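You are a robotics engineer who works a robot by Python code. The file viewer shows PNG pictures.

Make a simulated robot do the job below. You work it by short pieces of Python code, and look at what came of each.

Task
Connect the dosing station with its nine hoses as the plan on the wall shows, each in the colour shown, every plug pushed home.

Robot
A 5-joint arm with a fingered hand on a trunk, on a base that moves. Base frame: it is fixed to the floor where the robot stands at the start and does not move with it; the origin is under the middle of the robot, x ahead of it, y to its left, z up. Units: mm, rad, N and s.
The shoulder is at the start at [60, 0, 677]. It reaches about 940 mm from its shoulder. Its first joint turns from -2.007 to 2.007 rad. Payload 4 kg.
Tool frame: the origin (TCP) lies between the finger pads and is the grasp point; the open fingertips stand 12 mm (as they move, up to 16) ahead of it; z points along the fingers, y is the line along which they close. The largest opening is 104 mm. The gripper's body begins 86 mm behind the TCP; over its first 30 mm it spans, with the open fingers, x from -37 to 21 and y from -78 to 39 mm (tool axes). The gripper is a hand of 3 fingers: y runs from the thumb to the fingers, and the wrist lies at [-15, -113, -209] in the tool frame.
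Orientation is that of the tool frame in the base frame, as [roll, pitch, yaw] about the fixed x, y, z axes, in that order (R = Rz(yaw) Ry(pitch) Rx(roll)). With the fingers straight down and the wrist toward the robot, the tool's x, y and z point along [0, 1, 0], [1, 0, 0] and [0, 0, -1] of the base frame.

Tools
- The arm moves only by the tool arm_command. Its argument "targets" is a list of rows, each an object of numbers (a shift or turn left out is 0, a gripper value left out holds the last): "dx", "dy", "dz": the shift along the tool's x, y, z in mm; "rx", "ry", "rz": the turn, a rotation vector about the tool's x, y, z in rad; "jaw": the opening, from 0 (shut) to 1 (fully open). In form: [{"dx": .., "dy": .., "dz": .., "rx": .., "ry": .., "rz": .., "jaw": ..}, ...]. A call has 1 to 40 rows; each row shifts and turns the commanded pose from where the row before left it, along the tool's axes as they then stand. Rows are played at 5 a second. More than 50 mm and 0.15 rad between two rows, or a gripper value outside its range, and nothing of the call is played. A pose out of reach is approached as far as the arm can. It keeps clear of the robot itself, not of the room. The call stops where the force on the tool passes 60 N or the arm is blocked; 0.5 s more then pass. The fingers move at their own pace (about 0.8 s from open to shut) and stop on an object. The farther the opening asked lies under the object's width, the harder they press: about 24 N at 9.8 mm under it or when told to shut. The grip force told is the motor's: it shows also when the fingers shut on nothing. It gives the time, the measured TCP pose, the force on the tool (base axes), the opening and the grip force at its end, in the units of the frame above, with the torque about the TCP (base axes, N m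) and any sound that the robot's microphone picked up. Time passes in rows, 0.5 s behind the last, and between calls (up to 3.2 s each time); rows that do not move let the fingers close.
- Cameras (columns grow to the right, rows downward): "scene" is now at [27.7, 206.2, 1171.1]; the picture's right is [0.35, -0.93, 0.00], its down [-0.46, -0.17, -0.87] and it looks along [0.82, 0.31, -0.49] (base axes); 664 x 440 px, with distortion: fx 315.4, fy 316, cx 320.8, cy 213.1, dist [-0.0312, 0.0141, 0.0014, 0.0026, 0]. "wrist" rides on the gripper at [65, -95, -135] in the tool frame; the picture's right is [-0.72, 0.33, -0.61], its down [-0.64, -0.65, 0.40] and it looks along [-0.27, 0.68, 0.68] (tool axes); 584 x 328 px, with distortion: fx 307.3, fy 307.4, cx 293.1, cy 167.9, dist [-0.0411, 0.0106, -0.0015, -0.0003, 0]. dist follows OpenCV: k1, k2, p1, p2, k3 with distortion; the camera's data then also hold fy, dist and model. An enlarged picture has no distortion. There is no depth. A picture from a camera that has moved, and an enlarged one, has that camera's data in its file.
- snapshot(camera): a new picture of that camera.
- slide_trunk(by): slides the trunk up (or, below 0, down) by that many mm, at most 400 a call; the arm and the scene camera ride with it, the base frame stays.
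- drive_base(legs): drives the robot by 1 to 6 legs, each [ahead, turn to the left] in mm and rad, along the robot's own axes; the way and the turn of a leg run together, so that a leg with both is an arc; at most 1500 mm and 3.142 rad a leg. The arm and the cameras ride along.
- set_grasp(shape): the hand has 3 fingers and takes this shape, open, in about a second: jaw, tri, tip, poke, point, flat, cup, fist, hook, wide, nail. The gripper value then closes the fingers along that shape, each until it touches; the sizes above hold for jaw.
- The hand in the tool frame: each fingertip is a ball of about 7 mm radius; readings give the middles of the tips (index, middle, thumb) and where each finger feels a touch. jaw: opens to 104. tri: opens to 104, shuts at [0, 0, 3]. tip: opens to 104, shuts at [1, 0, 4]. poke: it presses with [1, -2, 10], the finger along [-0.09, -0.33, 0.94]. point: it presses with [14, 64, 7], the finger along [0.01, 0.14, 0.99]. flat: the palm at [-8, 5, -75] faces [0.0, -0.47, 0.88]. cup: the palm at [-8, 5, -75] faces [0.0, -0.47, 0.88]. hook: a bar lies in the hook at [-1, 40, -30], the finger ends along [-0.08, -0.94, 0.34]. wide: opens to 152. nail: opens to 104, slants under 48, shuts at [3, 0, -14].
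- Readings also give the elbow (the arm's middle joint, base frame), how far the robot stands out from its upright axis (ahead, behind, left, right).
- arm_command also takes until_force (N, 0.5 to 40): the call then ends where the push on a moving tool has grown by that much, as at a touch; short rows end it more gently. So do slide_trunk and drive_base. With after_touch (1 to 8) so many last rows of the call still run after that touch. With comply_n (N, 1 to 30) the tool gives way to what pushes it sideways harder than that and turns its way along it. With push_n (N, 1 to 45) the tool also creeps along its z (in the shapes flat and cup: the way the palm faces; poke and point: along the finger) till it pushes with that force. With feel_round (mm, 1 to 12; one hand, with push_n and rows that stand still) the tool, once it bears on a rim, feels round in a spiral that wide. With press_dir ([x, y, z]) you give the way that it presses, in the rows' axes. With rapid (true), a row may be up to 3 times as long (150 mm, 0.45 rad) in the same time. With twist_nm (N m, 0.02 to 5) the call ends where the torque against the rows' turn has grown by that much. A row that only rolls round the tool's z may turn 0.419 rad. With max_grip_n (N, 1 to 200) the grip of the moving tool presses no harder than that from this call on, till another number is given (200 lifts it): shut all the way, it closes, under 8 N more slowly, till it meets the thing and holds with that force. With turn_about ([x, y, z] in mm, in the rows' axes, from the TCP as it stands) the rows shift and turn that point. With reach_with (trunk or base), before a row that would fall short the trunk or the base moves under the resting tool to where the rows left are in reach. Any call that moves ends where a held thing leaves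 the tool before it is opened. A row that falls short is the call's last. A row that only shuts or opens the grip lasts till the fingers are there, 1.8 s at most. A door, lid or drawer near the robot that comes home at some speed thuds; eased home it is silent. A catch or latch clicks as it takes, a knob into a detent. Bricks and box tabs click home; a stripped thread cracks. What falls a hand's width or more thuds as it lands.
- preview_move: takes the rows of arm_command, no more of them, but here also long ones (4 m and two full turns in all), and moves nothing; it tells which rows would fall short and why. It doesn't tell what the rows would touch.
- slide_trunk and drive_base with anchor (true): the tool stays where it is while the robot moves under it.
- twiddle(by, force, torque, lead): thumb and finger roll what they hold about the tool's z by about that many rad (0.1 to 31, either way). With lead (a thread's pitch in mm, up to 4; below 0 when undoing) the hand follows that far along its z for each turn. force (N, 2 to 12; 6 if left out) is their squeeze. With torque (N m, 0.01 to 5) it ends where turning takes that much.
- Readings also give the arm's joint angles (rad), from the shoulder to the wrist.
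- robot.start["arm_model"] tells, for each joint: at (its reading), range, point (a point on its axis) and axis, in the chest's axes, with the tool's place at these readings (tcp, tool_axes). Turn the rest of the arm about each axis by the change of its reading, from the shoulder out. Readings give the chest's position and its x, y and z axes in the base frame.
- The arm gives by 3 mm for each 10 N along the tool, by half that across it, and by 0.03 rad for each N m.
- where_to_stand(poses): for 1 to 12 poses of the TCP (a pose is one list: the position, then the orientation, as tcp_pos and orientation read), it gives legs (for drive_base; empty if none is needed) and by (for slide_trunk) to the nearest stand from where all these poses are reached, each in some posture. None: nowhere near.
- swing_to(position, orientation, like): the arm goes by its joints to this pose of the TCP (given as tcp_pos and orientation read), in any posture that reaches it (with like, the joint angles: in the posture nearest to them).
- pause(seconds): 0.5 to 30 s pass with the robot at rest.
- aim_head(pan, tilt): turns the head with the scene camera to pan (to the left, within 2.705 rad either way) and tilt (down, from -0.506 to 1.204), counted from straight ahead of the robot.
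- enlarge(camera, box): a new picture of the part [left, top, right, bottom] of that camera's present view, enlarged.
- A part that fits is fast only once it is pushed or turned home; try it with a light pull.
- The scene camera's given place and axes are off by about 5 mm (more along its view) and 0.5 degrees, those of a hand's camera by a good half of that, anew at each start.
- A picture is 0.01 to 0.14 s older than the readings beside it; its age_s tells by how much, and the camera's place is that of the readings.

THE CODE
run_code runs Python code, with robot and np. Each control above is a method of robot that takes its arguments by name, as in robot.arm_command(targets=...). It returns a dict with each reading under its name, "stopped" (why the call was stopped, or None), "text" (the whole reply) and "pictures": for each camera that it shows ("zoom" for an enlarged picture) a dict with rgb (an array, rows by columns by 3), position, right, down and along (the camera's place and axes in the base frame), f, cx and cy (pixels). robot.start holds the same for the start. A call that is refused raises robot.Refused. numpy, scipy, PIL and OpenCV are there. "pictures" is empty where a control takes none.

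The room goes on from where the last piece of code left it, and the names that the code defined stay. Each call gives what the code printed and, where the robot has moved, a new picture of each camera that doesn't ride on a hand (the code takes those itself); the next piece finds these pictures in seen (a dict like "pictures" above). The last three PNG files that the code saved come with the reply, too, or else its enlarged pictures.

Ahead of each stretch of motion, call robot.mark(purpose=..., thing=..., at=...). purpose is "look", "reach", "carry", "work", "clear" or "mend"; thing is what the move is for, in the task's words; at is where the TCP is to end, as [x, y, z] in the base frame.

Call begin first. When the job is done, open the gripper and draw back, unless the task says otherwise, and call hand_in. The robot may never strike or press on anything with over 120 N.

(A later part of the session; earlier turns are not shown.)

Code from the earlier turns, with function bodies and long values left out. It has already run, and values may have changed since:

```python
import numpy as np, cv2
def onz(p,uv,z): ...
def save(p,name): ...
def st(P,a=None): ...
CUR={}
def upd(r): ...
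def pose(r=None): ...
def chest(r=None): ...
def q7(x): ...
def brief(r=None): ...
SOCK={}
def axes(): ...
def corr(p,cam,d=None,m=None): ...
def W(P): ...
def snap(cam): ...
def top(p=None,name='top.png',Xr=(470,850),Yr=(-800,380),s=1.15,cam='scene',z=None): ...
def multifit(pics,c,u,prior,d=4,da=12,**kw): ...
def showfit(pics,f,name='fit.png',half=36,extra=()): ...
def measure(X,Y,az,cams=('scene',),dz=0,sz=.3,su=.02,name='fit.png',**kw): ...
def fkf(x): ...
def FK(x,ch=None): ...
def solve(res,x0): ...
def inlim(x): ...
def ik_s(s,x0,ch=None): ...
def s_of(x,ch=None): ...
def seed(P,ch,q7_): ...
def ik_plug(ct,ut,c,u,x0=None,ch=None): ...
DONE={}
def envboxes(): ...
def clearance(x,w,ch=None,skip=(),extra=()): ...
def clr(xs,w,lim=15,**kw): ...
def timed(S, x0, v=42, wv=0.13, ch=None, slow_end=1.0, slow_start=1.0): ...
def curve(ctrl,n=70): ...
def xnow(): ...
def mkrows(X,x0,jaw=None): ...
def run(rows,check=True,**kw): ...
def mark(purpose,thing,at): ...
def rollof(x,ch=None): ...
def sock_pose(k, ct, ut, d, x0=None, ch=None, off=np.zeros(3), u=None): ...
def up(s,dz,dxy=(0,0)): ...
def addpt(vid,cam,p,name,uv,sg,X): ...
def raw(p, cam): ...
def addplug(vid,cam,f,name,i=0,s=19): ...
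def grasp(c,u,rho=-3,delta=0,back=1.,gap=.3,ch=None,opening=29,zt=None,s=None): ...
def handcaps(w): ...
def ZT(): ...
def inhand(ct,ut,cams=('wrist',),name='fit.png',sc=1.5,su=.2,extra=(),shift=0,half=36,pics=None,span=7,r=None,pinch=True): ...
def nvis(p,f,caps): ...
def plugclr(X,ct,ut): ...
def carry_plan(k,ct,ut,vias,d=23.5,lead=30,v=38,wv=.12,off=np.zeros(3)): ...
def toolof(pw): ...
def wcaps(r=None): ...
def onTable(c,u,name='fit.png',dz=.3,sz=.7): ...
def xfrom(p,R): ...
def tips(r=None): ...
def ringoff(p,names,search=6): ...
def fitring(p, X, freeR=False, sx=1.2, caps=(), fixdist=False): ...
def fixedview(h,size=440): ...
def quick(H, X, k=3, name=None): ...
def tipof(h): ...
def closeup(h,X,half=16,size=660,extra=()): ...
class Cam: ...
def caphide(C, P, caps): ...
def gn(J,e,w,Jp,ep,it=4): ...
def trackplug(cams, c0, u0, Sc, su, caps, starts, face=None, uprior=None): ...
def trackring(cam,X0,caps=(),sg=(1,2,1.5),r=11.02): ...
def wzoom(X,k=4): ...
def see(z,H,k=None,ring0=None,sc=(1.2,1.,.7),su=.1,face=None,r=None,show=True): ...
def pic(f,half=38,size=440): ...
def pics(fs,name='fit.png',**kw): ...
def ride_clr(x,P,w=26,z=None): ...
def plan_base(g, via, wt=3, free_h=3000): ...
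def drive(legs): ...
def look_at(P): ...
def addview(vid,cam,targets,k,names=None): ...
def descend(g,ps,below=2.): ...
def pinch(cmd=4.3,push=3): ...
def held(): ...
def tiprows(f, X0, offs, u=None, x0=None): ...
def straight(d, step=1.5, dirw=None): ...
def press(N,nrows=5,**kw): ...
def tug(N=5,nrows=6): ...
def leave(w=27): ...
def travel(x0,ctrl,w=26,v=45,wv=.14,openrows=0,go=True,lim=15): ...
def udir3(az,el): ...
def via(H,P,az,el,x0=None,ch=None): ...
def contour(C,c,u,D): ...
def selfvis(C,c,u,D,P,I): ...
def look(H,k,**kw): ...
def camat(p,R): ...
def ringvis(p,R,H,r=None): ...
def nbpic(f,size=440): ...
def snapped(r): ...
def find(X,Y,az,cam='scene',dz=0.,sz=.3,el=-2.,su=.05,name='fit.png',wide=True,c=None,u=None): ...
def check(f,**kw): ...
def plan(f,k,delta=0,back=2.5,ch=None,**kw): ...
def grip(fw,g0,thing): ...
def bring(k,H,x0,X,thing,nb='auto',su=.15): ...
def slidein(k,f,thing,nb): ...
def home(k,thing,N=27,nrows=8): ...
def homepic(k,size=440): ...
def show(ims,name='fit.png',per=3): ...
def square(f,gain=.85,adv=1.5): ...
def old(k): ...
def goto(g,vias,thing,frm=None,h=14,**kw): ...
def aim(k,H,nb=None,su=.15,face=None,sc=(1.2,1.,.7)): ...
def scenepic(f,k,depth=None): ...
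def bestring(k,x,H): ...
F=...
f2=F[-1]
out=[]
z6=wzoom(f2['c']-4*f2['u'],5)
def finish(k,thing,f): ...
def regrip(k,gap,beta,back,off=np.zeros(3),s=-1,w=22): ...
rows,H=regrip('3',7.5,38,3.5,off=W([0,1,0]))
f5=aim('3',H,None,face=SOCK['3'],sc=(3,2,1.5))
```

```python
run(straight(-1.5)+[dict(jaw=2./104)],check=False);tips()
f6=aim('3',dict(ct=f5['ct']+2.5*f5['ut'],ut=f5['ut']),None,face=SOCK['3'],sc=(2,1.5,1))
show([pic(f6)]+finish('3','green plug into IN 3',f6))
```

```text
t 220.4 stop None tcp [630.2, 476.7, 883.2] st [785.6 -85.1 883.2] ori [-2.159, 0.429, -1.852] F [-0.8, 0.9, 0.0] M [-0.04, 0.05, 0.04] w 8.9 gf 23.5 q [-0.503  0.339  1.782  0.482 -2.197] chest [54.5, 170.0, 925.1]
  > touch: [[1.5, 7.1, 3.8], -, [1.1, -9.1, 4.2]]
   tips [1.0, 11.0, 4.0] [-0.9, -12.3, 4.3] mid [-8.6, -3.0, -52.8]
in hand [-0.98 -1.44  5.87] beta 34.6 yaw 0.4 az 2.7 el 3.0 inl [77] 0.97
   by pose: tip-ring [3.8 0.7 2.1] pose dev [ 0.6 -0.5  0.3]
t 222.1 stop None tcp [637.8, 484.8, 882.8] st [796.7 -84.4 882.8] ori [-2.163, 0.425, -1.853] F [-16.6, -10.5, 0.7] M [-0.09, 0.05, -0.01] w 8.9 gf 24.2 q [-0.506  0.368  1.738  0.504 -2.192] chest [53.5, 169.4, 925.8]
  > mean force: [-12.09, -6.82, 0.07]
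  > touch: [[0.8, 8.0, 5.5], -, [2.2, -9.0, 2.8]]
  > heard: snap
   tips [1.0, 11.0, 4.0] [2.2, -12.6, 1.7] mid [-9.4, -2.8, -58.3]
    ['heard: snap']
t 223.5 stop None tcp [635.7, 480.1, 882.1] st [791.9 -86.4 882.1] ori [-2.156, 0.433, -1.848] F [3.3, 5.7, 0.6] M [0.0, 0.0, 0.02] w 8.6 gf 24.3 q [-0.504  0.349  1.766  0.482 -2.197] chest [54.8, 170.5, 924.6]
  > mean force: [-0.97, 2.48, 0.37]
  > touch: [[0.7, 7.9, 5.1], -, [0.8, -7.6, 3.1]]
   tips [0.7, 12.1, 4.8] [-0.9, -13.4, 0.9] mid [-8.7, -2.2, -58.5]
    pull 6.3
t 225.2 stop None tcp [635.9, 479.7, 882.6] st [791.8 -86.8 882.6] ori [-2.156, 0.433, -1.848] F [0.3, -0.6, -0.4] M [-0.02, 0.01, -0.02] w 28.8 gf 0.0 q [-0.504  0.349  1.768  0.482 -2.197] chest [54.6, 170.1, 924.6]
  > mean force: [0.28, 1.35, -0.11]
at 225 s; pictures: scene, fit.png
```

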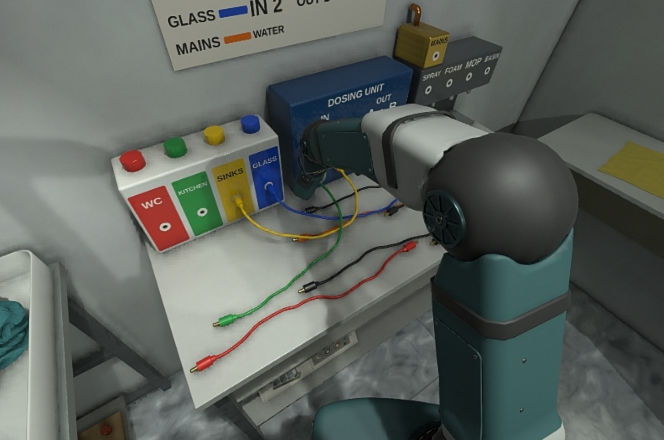

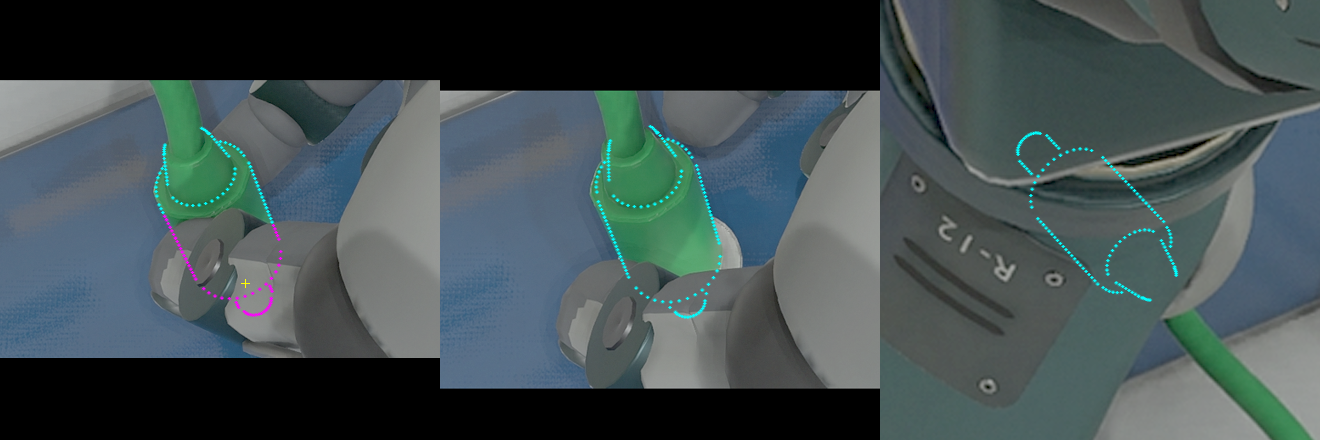

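```python
def px(u,v): return st(onz(corr(snap('scene'),'scene'),(u,v),ZT()+8.4))
a=px(226,320);b=px(214,324);print(a,np.degrees(np.arctan2(*(b-a)[[1,0]])))
fs=find(a[0],a[1],np.degrees(np.arctan2(*(b-a)[[1,0]])),name=None)
for dl in(0,-5): g=plan(fs,'KITCHEN',dl)
rL=old('rL');plan(rL,'WC',0)
show([fs['im']])
```

```text
[586.962 233.915 829.676] 78.80985126205499
plug [587.2 234.5 829.7] az 81.0 el -2.1 [138] 1.0 shift [ 0.3  0.5 -0. ]
grasp [-1.03  -0.056  2.509 -0.077  0.669] s 1.0 beta 27.5 True {'table': (-0.3, 'ttip', 0)} | home [-0.858  0.379  1.644  0.733  2.079] True roll 45.0 {'bottles': (1.5, 'ttip', 0), 'plug SINKS': (6.6, 'prox', 0)}
grasp [-1.026 -0.06   2.557 -0.174  0.786] s 1.0 beta 33.2 False {'table': (-0.2, 'ttip', 0)} | home [-0.862  0.343  1.728  0.609  2.162] True roll 47.0 {'bottles': (1.5, 'ttip', 0), 'plug SINKS': (7.7, 'prox', 0)}
grasp [-1.208 -0.106  2.582 -0.126  0.73 ] s 1.0 beta 30.4 False {'table': (-0.3, 'ttip', 0)} | home [-0.992  0.411  1.621  0.669  2.265] True roll 50.0 {'bottles': (1.5, 'ttip', 0)}
at 225 s; pictures: fit.png
```

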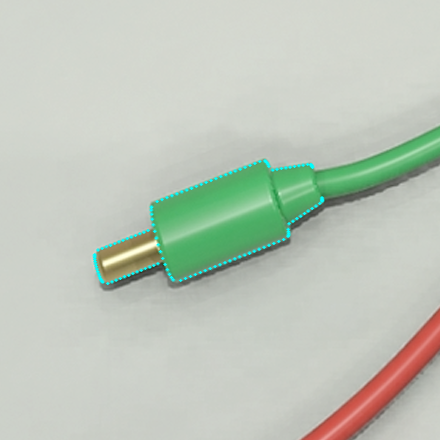

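```python
c_,R_=chest();bR=old('bR')
for dz in(-30,-50,150):
    ch=(c_+[0,0,dz],R_);print(dz)
    plan(fs,'KITCHEN',-4,ch=ch);plan(rL,'WC',0,ch=ch);plan(bR,'2',-6,ch=ch)
```

```text
-30
grasp [-1.026 -0.141  2.514 -0.037  0.762] s 1.0 beta 32.0 True {'table': (-0.2, 'ttip', 0)} | home [-0.862  0.32   1.664  0.712  2.144] True roll 47.0 {'bottles': (1.5, 'ttip', 0), 'plug SINKS': (7.4, 'prox', 0)}
grasp [-1.208 -0.189  2.547 -0.008  0.73 ] s 1.0 beta 30.4 True {'table': (-0.3, 'ttip', 0)} | home [-0.992  0.383  1.575  0.744  2.265] True roll 50.0 {'bottles': (1.5, 'ttip', 0)}
grasp [-0.002  0.453  1.756  0.013 -0.958] s -1.0 beta 43.2 True {'table': (0.3, 'ttip', 0)} | home [-0.391  0.284  1.555  0.698 -2.418] True roll 57.0 {'unit': (1.1, 'ttip', 0)}
-50
grasp [-1.026 -0.189  2.488  0.037  0.762] s 1.0 beta 32.0 True {'table': (-0.2, 'ttip', 0)} | home [-0.862  0.304  1.629  0.763  2.144] True roll 47.0 {'bottles': (1.5, 'ttip', 0), 'plug SINKS': (7.4, 'prox', 0)}
grasp [-1.208 -0.237  2.519  0.068  0.73 ] s 1.0 beta 30.4 True {'table': (-0.3, 'ttip', 0)} | home [-0.992  0.368  1.539  0.795  2.265] True roll 50.0 {'bottles': (1.5, 'ttip', 0)}
grasp [-0.002  0.424  1.737  0.061 -0.958] s -1.0 beta 43.2 True {'table': (0.3, 'ttip', 0)} | home [-0.391  0.276  1.509  0.752 -2.418] True roll 57.0 {'unit': (1.1, 'ttip', 0)}
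150
grasp [-1.026  0.49   2.559 -0.714  0.762] s 1.0 beta 32.0 False {'table': (-0.2, 'ttip', 0)} | home [-0.862  0.585  1.83   0.281  2.144] True roll 47.0 {'bottles': (1.5, 'ttip', 0), 'plug SINKS': (7.4, 'prox', 0)}
grasp [-1.208  0.466  2.601 -0.717  0.73 ] s 1.0 beta 30.4 False {'table': (-0.3, 'ttip', 0)} | home [-0.992  0.634  1.741  0.326  2.265] True roll 50.0 {'bottles': (1.5, 'ttip', 0)}
grasp [-0.002  0.803  1.782 -0.362 -0.957] s -1.0 beta 43.2 True {'table': (0.3, 'ttip', 0)} | home [-0.391  0.485  1.804  0.248 -2.418] True roll 57.0 {'unit': (1.1, 'ttip', 0)}
at 225 s; pictures: none, as the robot has not moved
```

```python
g=plan(fs,'KITCHEN',-2)
goto(g,[([700,-10,985],.25),([630,200,950],.9)],'green hose, left plug',frm=True)
fw=check(fs,name=None);show([fw['im']])
```

```text
grasp [-1.028 -0.058  2.527 -0.112  0.715] s 1.0 beta 29.7 True {'table': (-0.3, 'ttip', 0)} | home [-0.86   0.365  1.676  0.686  2.11 ] True roll 46.0 {'bottles': (1.5, 'ttip', 0), 'plug SINKS': (6.8, 'prox', 0)}
rows 24 lim True {'unit': (12.4, 'ttip', 0), 'plug 3': (2.4, 'ttip', 0), 'table': (13.7, 'ttip', 23)}
t 230.4 stop None tcp [265.4, 566.7, 848.2] st [581.8 230.5 848.2] ori [-3.134, -0.482, 2.133] F [-0.5, -0.7, 0.1] M [0.0, -0.03, -0.04] w 28.7 gf 0.0 q [-1.033 -0.108  2.52  -0.051  0.721] chest [54.6, 170.1, 924.6]
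plug [586.3 233.4 829.7] az 80.3 el -3.1 [90] 1.0 shift [-0.9 -1.1  0. ]
at 230 s; pictures: scene, fit.png
```

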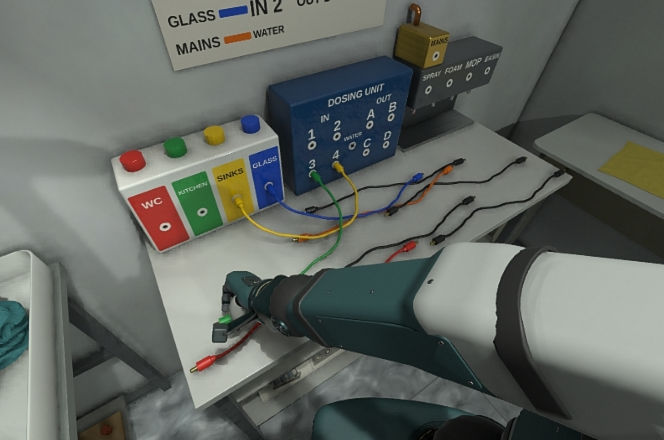

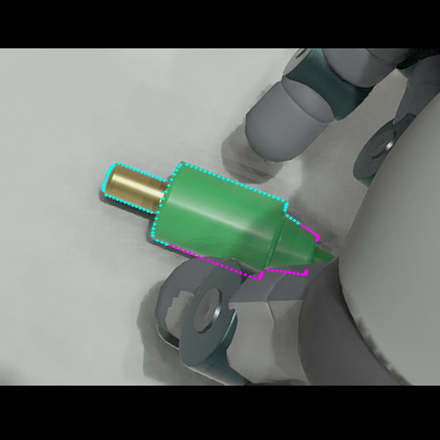

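```python
def place(k,thing,f0,vias,lead=35,**kw):
    F=[f0]
    if not(held() and f0['frac']>.7): print('NOT HELD');return F,[pic(f0)]
    x0,X=carry_plan(k,f0['ct'],f0['ut'],vias,d=21.5,lead=lead,v=40,wv=.14)
    F+=bring(k,f0,x0,X,thing,**kw);f=F[-1];ims=[pic(q) for q in F]
    if len(F)==3 and held() and f['err'][0]>3 and f['frac']>.7 and np.degrees(np.arccos(f['u']@axes()[0]))<5.5: ims+=finish(k,thing,f)
    else: print('NOT PRESSED');ims.append(scenepic(f,k))
    return F,ims
f0=grip(fw,g,'green hose, left plug')
F,ims=place('KITCHEN','green plug into KITCHEN',f0,[([600,230,885],.05),([680,200,905],.75)]);show(ims)
```

```text
t 232.1 stop None tcp [270.6, 572.1, 832.5] st [589.2 230.9 832.5] ori [3.134, -0.495, 2.131] F [0.7, -0.3, 0.9] M [0.0, 0.01, -0.01] w 28.7 gf 0.0 q [-1.028 -0.051  2.532 -0.136  0.726] chest [54.6, 170.0, 924.6]
  > touch: [-, -, [-6.5, -22.6, 10.5]]
   at touch [ 4.3  1.7 -0.7]
t 233.8 stop None tcp [270.4, 571.8, 832.6] st [588.9 230.8 832.6] ori [3.134, -0.495, 2.131] F [-0.5, 1.0, 0.8] M [0.02, 0.0, 0.0] w 12.2 gf 10.7 q [-1.028 -0.047  2.532 -0.138  0.726] chest [54.6, 170.1, 924.6]
  > mean force: [-0.44, -0.71, 2.66]
  > touch: [[0.1, 8.7, 2.8], -, [0.5, -8.6, 4.0]]
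   tips [0.1, 12.9, 4.3] [0.9, -12.9, 3.2] mid [-8.0, -2.4, -52.3]
in hand [1.99 0.44 4.22] beta 31.7 yaw -0.5 az 79.0 el -3.5 inl [73] 0.90
rows 16 lim True path {'table': (5.1, 'ttip', 0)} pin gap 8.3 home {'bottles': (4.8, 'ttip', 0), 'plug SINKS': (9.2, 'prox', 0)} roll 47.0 q [-0.864  0.346  1.714  0.646  2.15 ]
visible {'WC': (np.float64(0.33), 222, 0.23), 'KITCHEN': (np.float64(1.0), 187, 0.27)}
t 237.4 stop None tcp [434.3, 668.7, 896.7] st [774.6 189.  896.7] ori [-2.247, -0.353, 0.327] F [-0.2, 0.7, 1.0] M [0.01, -0.02, 0.01] w 12.0 gf 10.7 q [-0.871  0.295  1.791  0.627  2.159] chest [54.6, 170.1, 924.6]
  > touch: [[-0.2, 8.4, 4.4], -, [0.9, -8.2, 2.8]]
   tips [0.1, 12.9, 4.3] [-0.6, -14.2, 3.0] mid [-8.9, -1.1, -58.8]
in hand [ 1.92 -0.06  4.17] beta 33.9 yaw -3.1 az 3.4 el -0.1 inl [87] 1.00 | ring [ 1.  -0.4 -1.4] 84/90 | tip-ring [-8.5  1.7 -0. ]
t 240.1 stop stopped in row 6: the force on the tool changed by as much as was asked; the commanded pose now lies on the row's line, as far along as the tool got tcp [444.4, 679.0, 896.0] st [789.1 189.6 896. ] ori [-2.219, -0.345, 0.255] F [-0.3, 0.7, -0.3] M [-0.01, 0.0, 0.03] w 11.4 gf 21.4 q [-0.869  0.326  1.751  0.628  2.222] chest [54.6, 170.2, 924.6]
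  > touch: [[-0.1, 9.0, 3.4], -, [1.0, -7.6, 2.6]]
   tips [0.9, 12.4, 4.0] [0.3, -12.8, 3.4] mid [-8.9, -1.1, -58.8]
in hand [2.48 0.1  4.39] beta 33.9 yaw -3.1 az 0.0 el 0.0 inl [48] 0.96 | ring [ 0.9  2.1 -3. ] 52/78 | tip-ring [ 5.8 -1.2  3.7]
t 241.8 stop None tcp [454.3, 686.4, 898.0] st [801.3 188.2 898. ] ori [-2.225, -0.339, 0.26] F [-11.1, -12.5, 0.5] M [-0.09, 0.06, 0.02] w 12.1 gf 24.6 q [-0.866  0.363  1.695  0.656  2.217] chest [53.2, 169.8, 926.0]
  > mean force: [-7.27, -8.78, 0.42]
  > touch: [[0.1, 9.5, 2.9], -, [-1.7, -7.5, 2.0]]
  > heard: snap
   tips [-0.2, 12.6, 3.2] [-1.9, -12.1, 2.6] mid [-9.2, -1.9, -58.7]
    ['heard: snap']
t 243.4 stop None tcp [450.0, 683.4, 897.2] st [796.1 188.9 897.2] ori [-2.22, -0.346, 0.262] F [2.6, 4.6, 1.3] M [0.08, -0.1, 0.1] w 12.1 gf 24.0 q [-0.869  0.344  1.726  0.632  2.218] chest [54.9, 170.1, 926.6]
  > mean force: [0.2, 1.29, 1.25]
  > touch: [[1.3, 8.3, 3.9], -, [1.9, -8.0, 2.8]]
   tips [0.9, 12.3, 2.8] [2.4, -12.7, 2.6] mid [-9.2, -1.9, -58.7]
    pull 5.0
t 245.6 stop None tcp [451.1, 686.2, 897.3] st [798.9 190.2 897.3] ori [-2.22, -0.346, 0.262] F [-0.2, 0.6, 0.5] M [-0.02, 0.01, -0.02] w 28.6 gf 0.1 q [-0.869  0.347  1.721  0.634  2.218] chest [54.7, 169.8, 926.6]
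  > mean force: [0.61, 0.04, 0.51]
at 246 s; pictures: scene, fit.png
```

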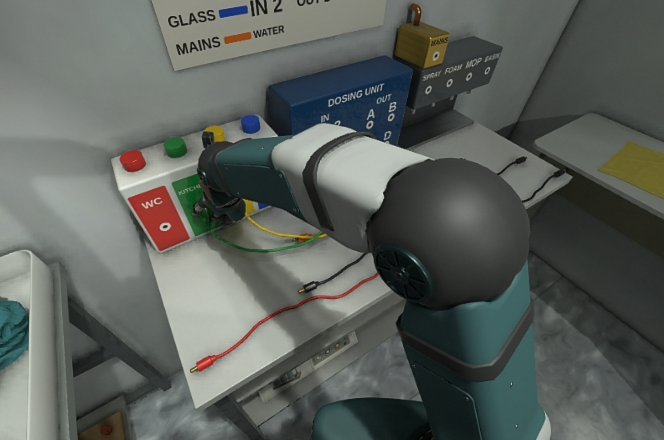

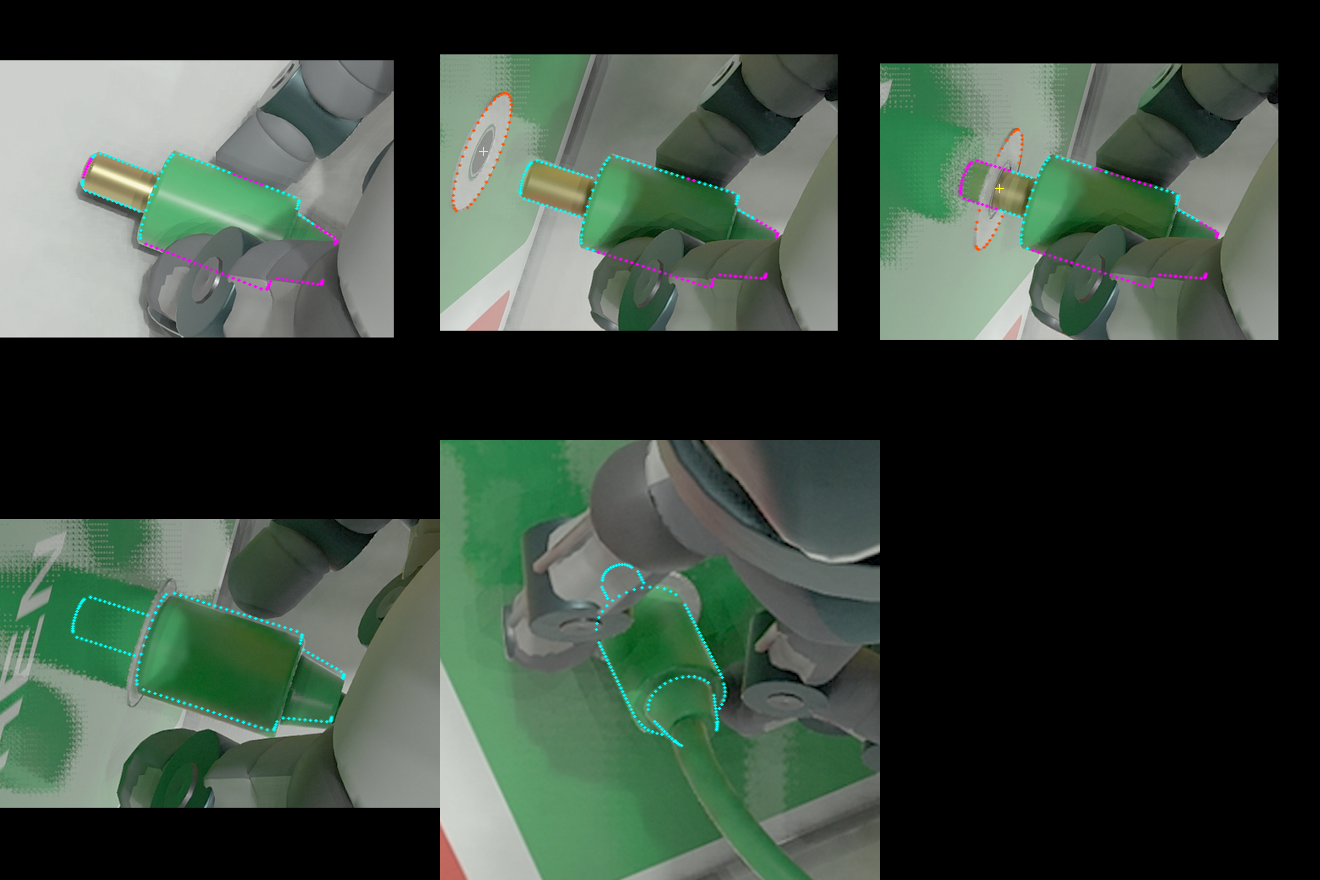

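```python
names=[n for n,v in globals().items() if callable(v) and getattr(v,'__module__',None) in ('__main__',None,'builtins') and hasattr(v,'__code__')]
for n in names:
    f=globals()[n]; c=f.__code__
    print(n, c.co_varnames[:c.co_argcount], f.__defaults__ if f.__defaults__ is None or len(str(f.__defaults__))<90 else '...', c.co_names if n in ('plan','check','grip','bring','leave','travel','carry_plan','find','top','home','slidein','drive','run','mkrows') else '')
top()
s=robot.snapshot(camera='scene')
from PIL import Image
Image.fromarray(s['pictures']['scene']['rgb']).resize((1328,880),Image.LANCZOS).save('scene.png')
```

```text
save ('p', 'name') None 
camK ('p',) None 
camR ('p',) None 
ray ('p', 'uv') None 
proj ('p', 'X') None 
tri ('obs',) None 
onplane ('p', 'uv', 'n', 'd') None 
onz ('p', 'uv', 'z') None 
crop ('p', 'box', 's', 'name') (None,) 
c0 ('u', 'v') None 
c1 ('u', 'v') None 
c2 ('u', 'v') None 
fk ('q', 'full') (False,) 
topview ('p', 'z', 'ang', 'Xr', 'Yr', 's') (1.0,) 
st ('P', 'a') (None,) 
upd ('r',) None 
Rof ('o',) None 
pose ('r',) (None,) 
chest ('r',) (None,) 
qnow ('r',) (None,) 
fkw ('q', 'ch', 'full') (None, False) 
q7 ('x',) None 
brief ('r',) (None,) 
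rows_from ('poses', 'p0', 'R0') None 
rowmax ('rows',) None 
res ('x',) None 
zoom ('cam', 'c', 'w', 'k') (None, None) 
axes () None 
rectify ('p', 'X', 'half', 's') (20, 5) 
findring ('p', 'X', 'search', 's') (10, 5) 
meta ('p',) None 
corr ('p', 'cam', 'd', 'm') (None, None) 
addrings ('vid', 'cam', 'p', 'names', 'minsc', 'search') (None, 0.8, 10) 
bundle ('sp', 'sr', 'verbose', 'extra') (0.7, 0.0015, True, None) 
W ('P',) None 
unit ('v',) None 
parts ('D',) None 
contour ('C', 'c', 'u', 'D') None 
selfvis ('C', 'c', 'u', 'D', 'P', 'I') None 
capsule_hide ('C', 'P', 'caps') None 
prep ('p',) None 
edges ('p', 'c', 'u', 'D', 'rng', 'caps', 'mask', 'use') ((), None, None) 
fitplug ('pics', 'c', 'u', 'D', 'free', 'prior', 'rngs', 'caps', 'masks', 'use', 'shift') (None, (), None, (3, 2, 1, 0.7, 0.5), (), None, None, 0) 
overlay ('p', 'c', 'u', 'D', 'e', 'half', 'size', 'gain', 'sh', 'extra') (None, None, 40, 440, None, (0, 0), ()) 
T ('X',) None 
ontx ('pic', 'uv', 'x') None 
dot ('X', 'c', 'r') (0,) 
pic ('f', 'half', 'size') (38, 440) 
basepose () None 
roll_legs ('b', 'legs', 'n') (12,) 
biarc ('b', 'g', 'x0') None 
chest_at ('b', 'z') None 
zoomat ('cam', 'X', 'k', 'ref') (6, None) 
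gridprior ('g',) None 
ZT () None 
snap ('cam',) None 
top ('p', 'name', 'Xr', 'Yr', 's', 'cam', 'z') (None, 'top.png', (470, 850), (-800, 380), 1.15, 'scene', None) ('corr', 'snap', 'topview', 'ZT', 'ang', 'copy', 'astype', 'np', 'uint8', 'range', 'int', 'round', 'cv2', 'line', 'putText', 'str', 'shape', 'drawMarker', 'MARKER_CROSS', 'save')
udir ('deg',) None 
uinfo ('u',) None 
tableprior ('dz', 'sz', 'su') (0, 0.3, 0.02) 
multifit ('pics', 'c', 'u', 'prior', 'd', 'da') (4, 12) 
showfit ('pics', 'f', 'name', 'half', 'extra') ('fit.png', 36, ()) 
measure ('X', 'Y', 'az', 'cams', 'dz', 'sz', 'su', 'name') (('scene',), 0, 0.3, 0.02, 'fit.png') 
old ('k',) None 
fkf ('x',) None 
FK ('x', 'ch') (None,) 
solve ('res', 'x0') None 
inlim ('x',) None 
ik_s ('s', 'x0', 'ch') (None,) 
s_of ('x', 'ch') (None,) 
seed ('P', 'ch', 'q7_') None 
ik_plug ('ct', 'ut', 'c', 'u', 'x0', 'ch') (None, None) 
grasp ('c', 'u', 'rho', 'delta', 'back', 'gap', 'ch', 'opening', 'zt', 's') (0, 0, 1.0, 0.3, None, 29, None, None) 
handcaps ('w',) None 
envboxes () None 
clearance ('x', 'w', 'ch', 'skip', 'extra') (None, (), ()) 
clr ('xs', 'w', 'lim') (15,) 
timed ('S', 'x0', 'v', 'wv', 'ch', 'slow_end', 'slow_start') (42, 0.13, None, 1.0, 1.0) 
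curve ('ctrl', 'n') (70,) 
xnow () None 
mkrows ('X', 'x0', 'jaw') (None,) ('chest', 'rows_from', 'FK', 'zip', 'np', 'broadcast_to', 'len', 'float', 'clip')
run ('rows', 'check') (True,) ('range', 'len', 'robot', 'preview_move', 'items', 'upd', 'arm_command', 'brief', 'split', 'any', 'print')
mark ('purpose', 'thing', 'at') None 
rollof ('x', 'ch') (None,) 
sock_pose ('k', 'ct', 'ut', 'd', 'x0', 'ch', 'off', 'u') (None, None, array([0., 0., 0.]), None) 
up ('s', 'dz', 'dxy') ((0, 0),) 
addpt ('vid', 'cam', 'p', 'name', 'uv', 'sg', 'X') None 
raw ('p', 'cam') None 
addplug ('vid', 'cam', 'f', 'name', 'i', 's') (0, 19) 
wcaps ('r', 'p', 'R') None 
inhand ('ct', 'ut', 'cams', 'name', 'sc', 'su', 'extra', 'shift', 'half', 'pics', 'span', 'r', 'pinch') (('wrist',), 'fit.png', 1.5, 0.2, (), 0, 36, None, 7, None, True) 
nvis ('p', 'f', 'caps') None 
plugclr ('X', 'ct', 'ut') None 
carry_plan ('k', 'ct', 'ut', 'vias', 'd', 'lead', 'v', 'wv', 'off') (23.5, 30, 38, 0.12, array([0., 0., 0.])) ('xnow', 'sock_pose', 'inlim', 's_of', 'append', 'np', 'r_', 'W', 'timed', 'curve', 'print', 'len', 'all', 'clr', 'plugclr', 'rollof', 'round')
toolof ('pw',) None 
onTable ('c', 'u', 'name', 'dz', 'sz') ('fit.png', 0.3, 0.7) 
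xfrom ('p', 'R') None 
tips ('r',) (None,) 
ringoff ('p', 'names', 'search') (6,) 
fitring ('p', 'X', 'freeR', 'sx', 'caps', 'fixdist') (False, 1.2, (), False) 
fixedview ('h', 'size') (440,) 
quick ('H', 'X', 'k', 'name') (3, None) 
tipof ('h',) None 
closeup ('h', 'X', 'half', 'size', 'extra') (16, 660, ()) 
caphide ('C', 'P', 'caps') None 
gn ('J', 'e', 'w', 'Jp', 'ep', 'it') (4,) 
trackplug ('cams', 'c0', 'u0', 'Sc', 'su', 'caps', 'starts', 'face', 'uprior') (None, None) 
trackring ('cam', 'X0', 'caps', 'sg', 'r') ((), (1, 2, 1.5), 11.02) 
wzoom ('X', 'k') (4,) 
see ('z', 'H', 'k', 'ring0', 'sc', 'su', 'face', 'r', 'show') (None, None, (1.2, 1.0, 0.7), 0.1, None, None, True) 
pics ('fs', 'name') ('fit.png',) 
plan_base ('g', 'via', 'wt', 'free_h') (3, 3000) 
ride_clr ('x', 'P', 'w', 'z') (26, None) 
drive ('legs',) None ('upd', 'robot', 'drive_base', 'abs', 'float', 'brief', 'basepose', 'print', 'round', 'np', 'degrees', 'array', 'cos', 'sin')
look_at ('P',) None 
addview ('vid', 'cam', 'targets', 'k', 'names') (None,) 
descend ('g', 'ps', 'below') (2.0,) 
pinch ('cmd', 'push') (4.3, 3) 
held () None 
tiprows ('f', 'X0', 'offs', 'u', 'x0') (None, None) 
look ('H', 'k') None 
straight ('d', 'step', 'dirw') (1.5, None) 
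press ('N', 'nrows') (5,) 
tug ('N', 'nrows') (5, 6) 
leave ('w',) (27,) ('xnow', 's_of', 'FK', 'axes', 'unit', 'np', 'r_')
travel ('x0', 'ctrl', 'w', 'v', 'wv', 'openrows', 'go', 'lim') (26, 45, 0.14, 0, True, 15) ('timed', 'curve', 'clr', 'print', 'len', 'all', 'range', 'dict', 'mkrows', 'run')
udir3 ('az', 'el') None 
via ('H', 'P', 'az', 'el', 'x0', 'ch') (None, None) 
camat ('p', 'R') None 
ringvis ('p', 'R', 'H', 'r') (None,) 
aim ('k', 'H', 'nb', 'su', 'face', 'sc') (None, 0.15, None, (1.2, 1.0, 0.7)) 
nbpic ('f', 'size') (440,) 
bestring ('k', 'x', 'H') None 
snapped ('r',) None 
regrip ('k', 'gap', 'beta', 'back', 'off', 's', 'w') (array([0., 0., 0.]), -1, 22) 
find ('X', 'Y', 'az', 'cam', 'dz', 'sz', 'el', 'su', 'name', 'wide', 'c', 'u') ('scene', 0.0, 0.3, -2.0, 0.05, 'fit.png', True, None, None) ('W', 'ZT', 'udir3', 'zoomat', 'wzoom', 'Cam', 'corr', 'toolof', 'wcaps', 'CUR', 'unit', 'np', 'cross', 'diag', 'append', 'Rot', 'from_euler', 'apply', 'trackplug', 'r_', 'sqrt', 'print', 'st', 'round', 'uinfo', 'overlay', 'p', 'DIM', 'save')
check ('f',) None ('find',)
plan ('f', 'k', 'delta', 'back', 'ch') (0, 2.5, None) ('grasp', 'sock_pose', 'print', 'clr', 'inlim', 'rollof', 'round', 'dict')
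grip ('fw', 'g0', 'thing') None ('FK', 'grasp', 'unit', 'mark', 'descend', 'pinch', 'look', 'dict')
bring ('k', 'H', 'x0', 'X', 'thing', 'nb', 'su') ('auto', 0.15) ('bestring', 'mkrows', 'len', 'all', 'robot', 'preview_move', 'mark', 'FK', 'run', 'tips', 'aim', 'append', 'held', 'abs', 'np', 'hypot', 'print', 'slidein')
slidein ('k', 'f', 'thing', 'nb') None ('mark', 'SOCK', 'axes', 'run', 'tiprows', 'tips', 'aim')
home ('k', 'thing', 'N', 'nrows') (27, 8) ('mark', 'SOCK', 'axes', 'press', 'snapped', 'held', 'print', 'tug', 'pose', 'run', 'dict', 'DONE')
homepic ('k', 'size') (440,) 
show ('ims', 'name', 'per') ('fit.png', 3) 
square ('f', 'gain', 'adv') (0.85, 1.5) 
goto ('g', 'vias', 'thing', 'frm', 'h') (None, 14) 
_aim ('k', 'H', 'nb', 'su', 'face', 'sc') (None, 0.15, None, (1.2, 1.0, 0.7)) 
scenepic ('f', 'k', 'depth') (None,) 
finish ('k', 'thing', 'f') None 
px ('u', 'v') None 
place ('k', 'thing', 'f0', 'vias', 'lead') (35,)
at 246 s; pictures: top.png, scene.png
```

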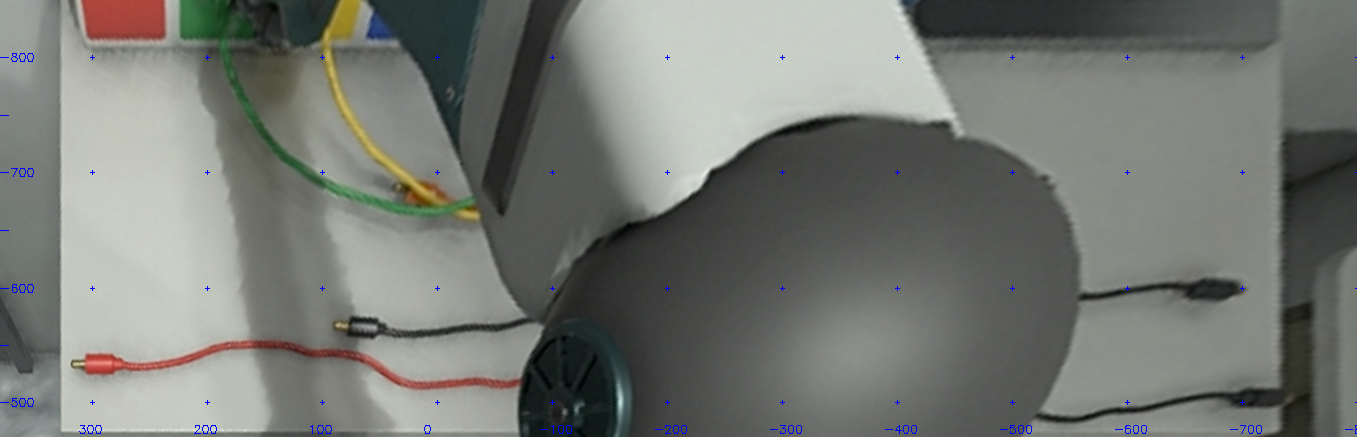

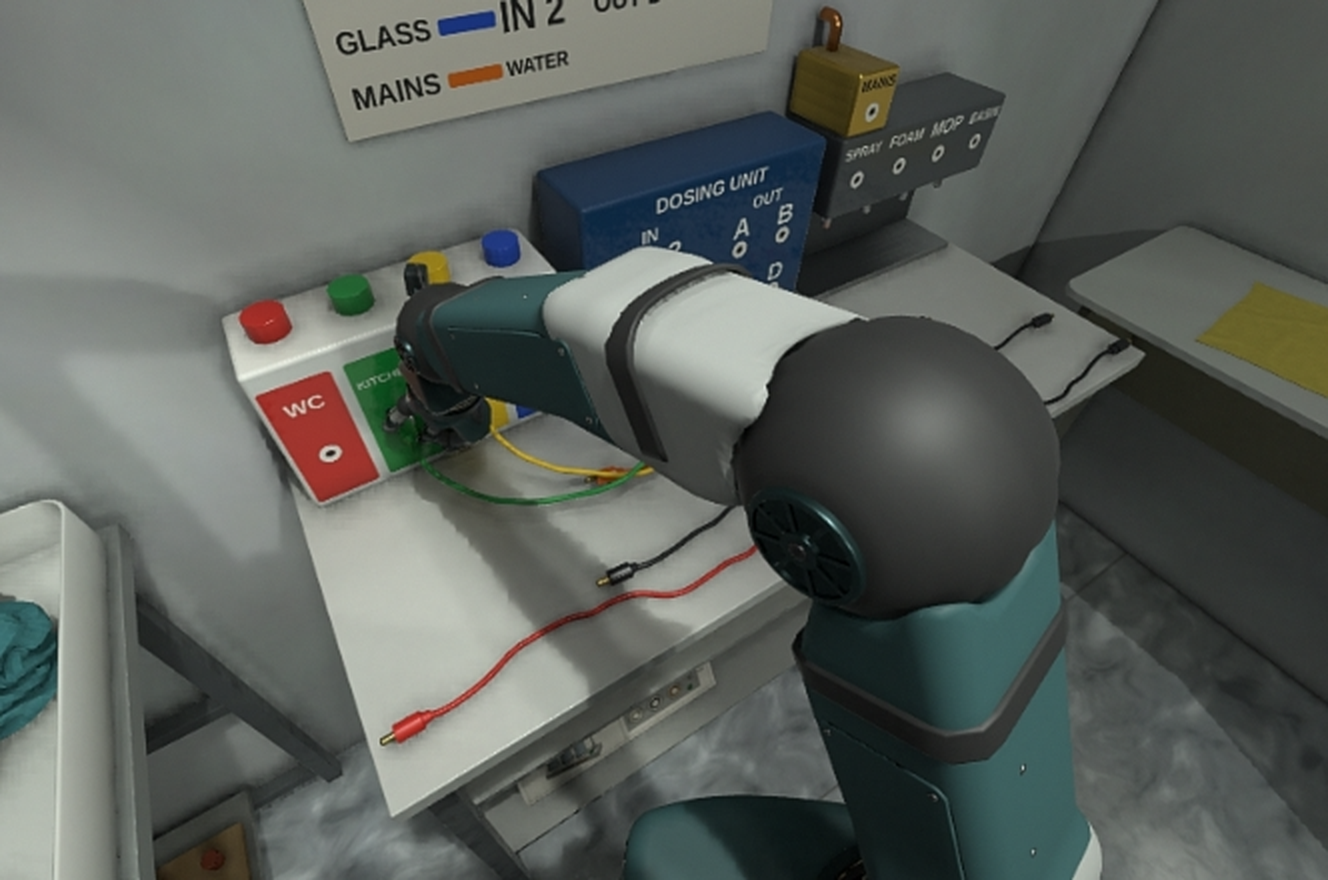

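```python
rL=find(533,293,89)
print(rL.keys())
for d in (-2,0,2,3,4,5):
    print('delta',d); g=plan(rL,'WC',d); print(np.round(g['x'],3))
print(g.keys())
print(chest(), np.round(xnow(),3))
```

```text
plug [533.9 293.7 829.7] az 89.6 el -2.0 [138] 1.0 shift [0.9 0.7 0. ]
dict_keys(['c', 'u', 'D', 'E', 'sh', 'inl', 'frac', 'pics', 'pose', 'im'])
delta -2
grasp [-1.211 -0.096  2.593 -0.163  0.763] s 1.0 beta 31.9 False {'table': (-0.2, 'ttip', 0)} | home [-0.993  0.404  1.647  0.629  2.289] True roll 51.0 {'bottles': (1.5, 'ttip', 0), 'plug KITCHEN': (5.0, 'prox', 0)}
[-1.211 -0.096  2.593 -0.163  0.763]
delta 0
grasp [-1.212 -0.095  2.574 -0.122  0.716] s 1.0 beta 29.6 False {'table': (-0.3, 'ttip', 0)} | home [-0.991  0.419  1.611  0.683  2.253] True roll 49.0 {'bottles': (1.5, 'ttip', 0), 'plug KITCHEN': (5.2, 'prox', 0)}
[-1.212 -0.095  2.574 -0.122  0.716]
delta 2
grasp [-1.214 -0.093  2.555 -0.087  0.67 ] s 1.0 beta 27.4 False {'table': (-0.3, 'ttip', 0)} | home [-0.99   0.434  1.576  0.733  2.221] True roll 48.0 {'bottles': (1.5, 'ttip', 0), 'plug KITCHEN': (4.8, 'prox', 0)}
[-1.214 -0.093  2.555 -0.087  0.67 ]
delta 3
grasp [-1.215 -0.091  2.547 -0.071  0.647] s 1.0 beta 26.4 True {'table': (-0.4, 'ttip', 0)} | home [-0.989  0.441  1.559  0.757  2.206] True roll 47.0 {'bottles': (1.5, 'ttip', 0), 'plug KITCHEN': (4.7, 'prox', 0)}
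[-1.215 -0.091  2.547 -0.071  0.647]
delta 4
grasp [-1.217 -0.09   2.539 -0.056  0.625] s 1.0 beta 25.4 True {'table': (-0.4, 'ttip', 0)} | home [-0.988  0.449  1.542  0.781  2.191] True roll 47.0 {'bottles': (1.5, 'ttip', 0), 'plug KITCHEN': (4.7, 'prox', 0)}
[-1.217 -0.09   2.539 -0.056  0.625]
delta 5
grasp [-1.218 -0.088  2.531 -0.042  0.603] s 1.0 beta 24.5 True {'table': (-0.5, 'ttip', 0)} | home [-0.987  0.457  1.525  0.804  2.177] True roll 46.0 {'bottles': (1.5, 'ttip', 0), 'plug KITCHEN': (4.8, 'prox', 0)}
[-1.218 -0.088  2.531 -0.042  0.603]
dict_keys(['x', 's', 'ut', 'ct', 'beta', 'h', 'ok', 'kw'])
(array([ 54.7, 169.8, 926.6]), array([[ 0.996, -0.087, -0.   ],
       [ 0.087,  0.996,  0.   ],
       [-0.   , -0.   ,  1.   ]])) [-0.87   0.349  1.72   0.633  2.218]
at 246 s; pictures: fit.png
```

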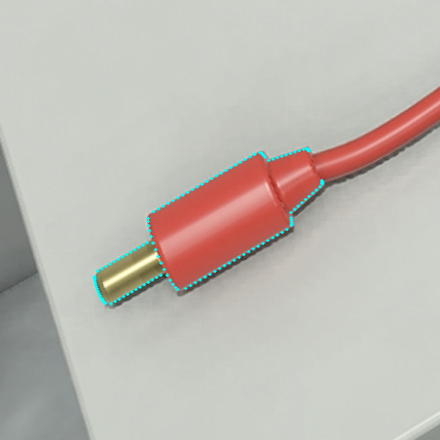

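```python
ch0=chest()
def chz(dz,ch=None):
    ch=ch or chest(); return (ch[0]+np.array([0,0,dz]),ch[1])
for dz in (-20,-30,-40):
    for d in (-1,0,1):
        print('dz',dz,'delta',d); g=plan(rL,'WC',d,ch=chz(dz))
bR=old('bR')
for dz in (0,-30):
    for d in (-7,-5):
        print('bR dz',dz,d); plan(bR,'2',d,ch=chz(dz))
print(SOCK['WC'],st(SOCK['WC']))
```

```text
dz -20 delta -1
grasp [-1.211 -0.153  2.562 -0.062  0.739] s 1.0 beta 30.7 False {'table': (-0.3, 'ttip', 0)} | home [-0.992  0.392  1.599  0.706  2.271] True roll 50.0 {'bottles': (1.5, 'ttip', 0), 'plug KITCHEN': (5.4, 'prox', 0)}
dz -20 delta 0
grasp [-1.212 -0.151  2.552 -0.044  0.716] s 1.0 beta 29.6 False {'table': (-0.3, 'ttip', 0)} | home [-0.991  0.399  1.581  0.732  2.253] True roll 49.0 {'bottles': (1.5, 'ttip', 0), 'plug KITCHEN': (5.2, 'prox', 0)}
dz -20 delta 1
grasp [-1.213 -0.15   2.542 -0.026  0.693] s 1.0 beta 28.5 True {'table': (-0.3, 'ttip', 0)} | home [-0.99   0.407  1.563  0.758  2.237] True roll 49.0 {'bottles': (1.5, 'ttip', 0), 'plug KITCHEN': (4.9, 'prox', 0)}
dz -30 delta -1
grasp [-1.211 -0.18   2.549 -0.023  0.739] s 1.0 beta 30.7 True {'table': (-0.3, 'ttip', 0)} | home [-0.992  0.383  1.583  0.731  2.271] True roll 50.0 {'bottles': (1.5, 'ttip', 0), 'plug KITCHEN': (5.4, 'prox', 0)}
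dz -30 delta 0
grasp [-1.212 -0.178  2.539 -0.005  0.716] s 1.0 beta 29.6 True {'table': (-0.3, 'ttip', 0)} | home [-0.991  0.391  1.564  0.757  2.253] True roll 49.0 {'bottles': (1.5, 'ttip', 0), 'plug KITCHEN': (5.2, 'prox', 0)}
dz -30 delta 1
grasp [-1.213 -0.175  2.53   0.012  0.693] s 1.0 beta 28.5 True {'table': (-0.3, 'ttip', 0)} | home [-0.99   0.399  1.546  0.783  2.237] True roll 49.0 {'bottles': (1.5, 'ttip', 0), 'plug KITCHEN': (4.9, 'prox', 0)}
dz -40 delta -1
grasp [-1.211 -0.205  2.536  0.015  0.739] s 1.0 beta 30.7 True {'table': (-0.3, 'ttip', 0)} | home [-0.992  0.375  1.566  0.756  2.271] True roll 50.0 {'bottles': (1.5, 'ttip', 0), 'plug KITCHEN': (5.4, 'prox', 0)}
dz -40 delta 0
grasp [-1.212 -0.202  2.526  0.033  0.716] s 1.0 beta 29.6 True {'table': (-0.3, 'ttip', 0)} | home [-0.991  0.383  1.547  0.783  2.253] True roll 49.0 {'bottles': (1.5, 'ttip', 0), 'plug KITCHEN': (5.2, 'prox', 0)}
dz -40 delta 1
grasp [-1.213 -0.2    2.516  0.05   0.693] s 1.0 beta 28.5 True {'table': (-0.3, 'ttip', 0)} | home [-0.99   0.391  1.528  0.808  2.237] True roll 49.0 {'bottles': (1.5, 'ttip', 0), 'plug KITCHEN': (4.9, 'prox', 0)}
bR dz 0 -7
grasp [-0.     0.506  1.764 -0.03  -0.931] s -1.0 beta 41.6 True {'table': (0.3, 'ttip', 0)} | home [-0.392  0.315  1.593  0.65  -2.389] True roll 55.0 {'unit': (1.1, 'ttip', 0)}
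bR dz 0 -5
grasp [-0.003  0.501  1.797 -0.094 -0.984] s -1.0 beta 44.8 True {'table': (0.3, 'ttip', 0)} | home [-0.39   0.293  1.645  0.579 -2.447] True roll 58.0 {'unit': (1.1, 'ttip', 0)}
bR dz -30 -7
grasp [-0.     0.46   1.741  0.04  -0.931] s -1.0 beta 41.6 True {'table': (0.3, 'ttip', 0)} | home [-0.392  0.298  1.531  0.729 -2.389] True roll 55.0 {'unit': (1.1, 'ttip', 0)}
bR dz -30 -5
grasp [-0.003  0.452  1.776 -0.024 -0.984] s -1.0 beta 44.8 True {'table': (0.3, 'ttip', 0)} | home [-0.39   0.274  1.585  0.658 -2.447] True roll 58.0 {'unit': (1.1, 'ttip', 0)}
[406.141 753.867 895.788] [812.534 270.286 895.788]
at 246 s; pictures: none, as the robot has not moved
```

```python
g=plan(rL,'WC',0,ch=chz(-28))
sg=s_of(g['x'],chz(-28)); print(np.round(st(sg[:3]),1),sg[3:])
x0,s0,s1=leave(); print(np.round(st(s0[:3]),1),s0[3:],np.round(st(s1[:3]),1),s1[3:])
ctrl=[s0,s1,np.r_[W((690,235,965)),s0[3:]+.35*(sg-s0)[3:]],np.r_[W((560,292,925)),s0[3:]+.9*(sg-s0)[3:]],up(sg,62),up(sg,42)]
X=travel(x0,ctrl,go=False)
print(np.round(np.array(X)[::4],2) if X is not None else None)
```

```text
grasp [-1.212 -0.173  2.542 -0.013  0.716] s 1.0 beta 29.6 True {'table': (-0.3, 'ttip', 0)} | home [-0.991  0.393  1.568  0.752  2.253] True roll 49.0 {'bottles': (1.5, 'ttip', 0), 'plug KITCHEN': (5.2, 'prox', 0)}
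[533.8 289.4 833.2] [2.357 0.716]
[798.  189.9 897.5] [2.702 2.218] [784.  162.3 923.6] [2.702 2.218]
rows 18 lim True {'bottles': (5.2, 'ttip', 0), 'plug SINKS': (8.4, 'prox', 0), 'plug KITCHEN': (3.3, 'tip', 0)}
[[-0.86  0.33  1.73  0.64  2.22]
 [-0.91  0.09  1.93  0.6   1.87]
 [-1.02 -0.08  2.13  0.47  1.43]
 [-1.14 -0.2   2.33  0.29  0.99]
 [-1.21 -0.22  2.52  0.06  0.72]]
at 246 s; pictures: none, as the robot has not moved
```

```python
mark('reach','red hose plug',sg[:3])
travel(x0,ctrl)
upd(robot.slide_trunk(by=-28)); brief()
print(chest()[0],np.round(st(pose()[0]),1))
fw=check(rL,name=None); show([fw['im']])
```

```text
rows 18 lim True {'bottles': (5.2, 'ttip', 0), 'plug SINKS': (8.4, 'prox', 0), 'plug KITCHEN': (3.3, 'tip', 0)}
t 249.6 stop None tcp [189.8, 571.8, 874.6] st [530.2 286.1 874.6] ori [-3.134, -0.484, 2.309] F [-0.5, -0.8, 0.8] M [-0.02, -0.02, 0.01] w 28.6 gf 0.1 q [-1.21  -0.218  2.532  0.049  0.721] chest [54.7, 169.9, 926.6]
t 250.6 stop None tcp [189.5, 572.4, 845.5] st [530.4 286.7 845.5] ori [-3.134, -0.484, 2.309] F [-0.4, -1.0, -1.4] M [-0.01, -0.01, -0.01] w 28.6 gf 0.1 q [-1.211 -0.218  2.532  0.047  0.723] chest [54.8, 170.4, 900.1]
[ 54.8 170.4 900.1] [530.4 286.7 845.5]
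plug [533.5 294.  829.7] az 88.5 el -2.8 [94] 1.0 shift [-0.4  0.3  0. ]
at 251 s; pictures: scene, fit.png
```

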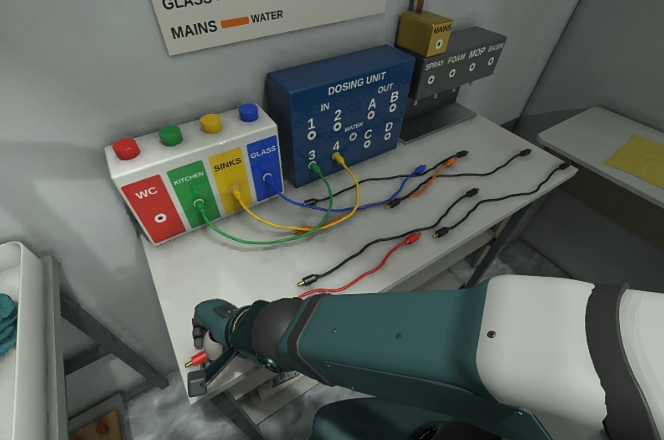

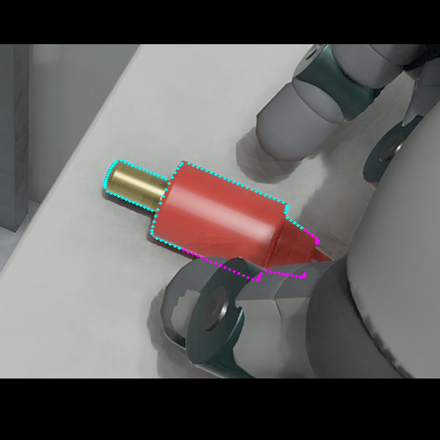

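```python
g=plan(fw,'WC',0)
f0=grip(fw,g,'red hose plug')
print(f0['frac'],held())
if held() and f0['frac']>.7:
    x0,X=carry_plan('WC',f0['ct'],f0['ut'],[((545,292,865),.04),((610,288,905),.35),((700,280,910),.78)],d=21.5,lead=35,v=40,wv=.14)
    ok=all(inlim(x) for x in X); print(ok)
    if ok:
        F,ims=place('WC','red hose plug',f0,[((545,292,865),.04),((610,288,905),.35),((700,280,910),.78)]); show(ims)
    else: show([pic(f0)])
else: show([pic(f0)])
print(DONE)
```

```text
grasp [-1.212 -0.173  2.558 -0.04   0.743] s 1.0 beta 31.8 False {'table': (-0.3, 'ttip', 0)} | home [-0.993  0.377  1.608  0.697  2.287] True roll 51.0 {'bottles': (1.5, 'ttip', 0), 'plug KITCHEN': (5.1, 'prox', 0)}
t 252.6 stop stopped in row 6: the force on the tool changed by as much as was asked; the commanded pose now lies on the row's line, as far along as the tool got tcp [189.4, 576.8, 833.0] st [533.4 290.  833. ] ori [3.132, -0.502, 2.314] F [-0.2, 0.0, 0.6] M [0.02, 0.0, 0.02] w 28.6 gf 0.0 q [-1.215 -0.175  2.555 -0.042  0.733] chest [54.8, 170.3, 900.1]
  > touch: [-, -, [-5.3, -23.1, 11.0]]
   at touch [ 0.5  0.3 -0.2]
t 254.3 stop None tcp [188.5, 576.1, 832.7] st [532.2 290.1 832.7] ori [3.131, -0.502, 2.314] F [0.1, -0.4, 2.6] M [0.02, 0.0, 0.0] w 12.9 gf 18.6 q [-1.213 -0.176  2.559 -0.044  0.733] chest [54.7, 170.2, 900.1]
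  > mean force: [-0.6, -0.42, 2.77]
  > touch: [[-0.8, 7.9, 4.0], -, [1.1, -8.0, 4.2]]
   tips [0.6, 11.7, 3.9] [0.7, -12.5, 3.1] mid [-8.9, -2.3, -52.1]
in hand [ 2.52 -0.03  4.65] beta 31.4 yaw -0.1 az 88.9 el -3.0 inl [69] 0.88
0.8846153846153846 True
rows 18 lim True path {'table': (5.3, 'ttip', 0), 'plug KITCHEN': (19.5, 'prox', 17)} pin gap 8.3 home {'bottles': (5.6, 'ttip', 0), 'plug KITCHEN': (6.3, 'prox', 0)} roll 50.0 q [-0.996  0.37   1.617  0.7    2.286]
True
rows 18 lim True path {'table': (5.3, 'ttip', 0), 'plug KITCHEN': (19.5, 'prox', 17)} pin gap 8.3 home {'bottles': (5.6, 'ttip', 0), 'plug KITCHEN': (6.3, 'prox', 0)} roll 50.0 q [-0.996  0.37   1.617  0.7    2.286]
visible {'WC': (np.float64(1.0), 187, 0.27)}
t 258.3 stop None tcp [381.4, 726.6, 895.2] st [775.8 267.4 895.2] ori [-2.177, -0.333, 0.306] F [0.5, 0.1, -0.3] M [-0.02, -0.04, 0.01] w 14.4 gf 10.8 q [-1.007  0.312  1.702  0.668  2.307] chest [54.8, 170.5, 900.1]
  > touch: [[-1.1, 7.7, 3.4], -, [1.3, -8.1, 3.4]]
   tips [0.9, 13.4, 2.8] [1.3, -12.7, 1.9] mid [-9.3, -2.5, -59.5]
in hand [ 2.62 -0.65  4.81] beta 34.2 yaw -0.4 az 1.9 el -1.5 inl [83] 1.00 | ring [-0.9  0.2 -1. ] 84/90 | tip-ring [-8.2  0.6 -1.1]
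t 260.7 stop stopped in row 5: the force on the tool changed by as much as was asked; the commanded pose now lies on the row's line, as far along as the tool got tcp [389.5, 733.1, 896.3] st [786.2 266.6 896.3] ori [-2.142, -0.348, 0.264] F [0.5, 0.0, 0.2] M [0.0, 0.02, -0.02] w 11.6 gf 17.9 q [-1.002  0.325  1.695  0.628  2.334] chest [54.9, 170.5, 900.1]
   tips [6.5, 3.7, 1.5] [1.8, -5.2, -0.3] mid [-8.9, -2.8, -58.0]
in hand [ 1.35 -0.48  3.99] beta 22.5 yaw 1.2 az -10.0 el 6.0 inl [6] 0.14 | ring [-0.2  0.  -1.4] 72/76 | tip-ring [ 0.7 -5.5  3.4]
NOT PRESSED
{'GLASS': 'blue', '4': 'yellow', 'SINKS': 'yellow plug into SINKS', '3': 'green plug into IN 3', 'KITCHEN': 'green plug into KITCHEN'}
at 261 s; pictures: scene, fit.png
```

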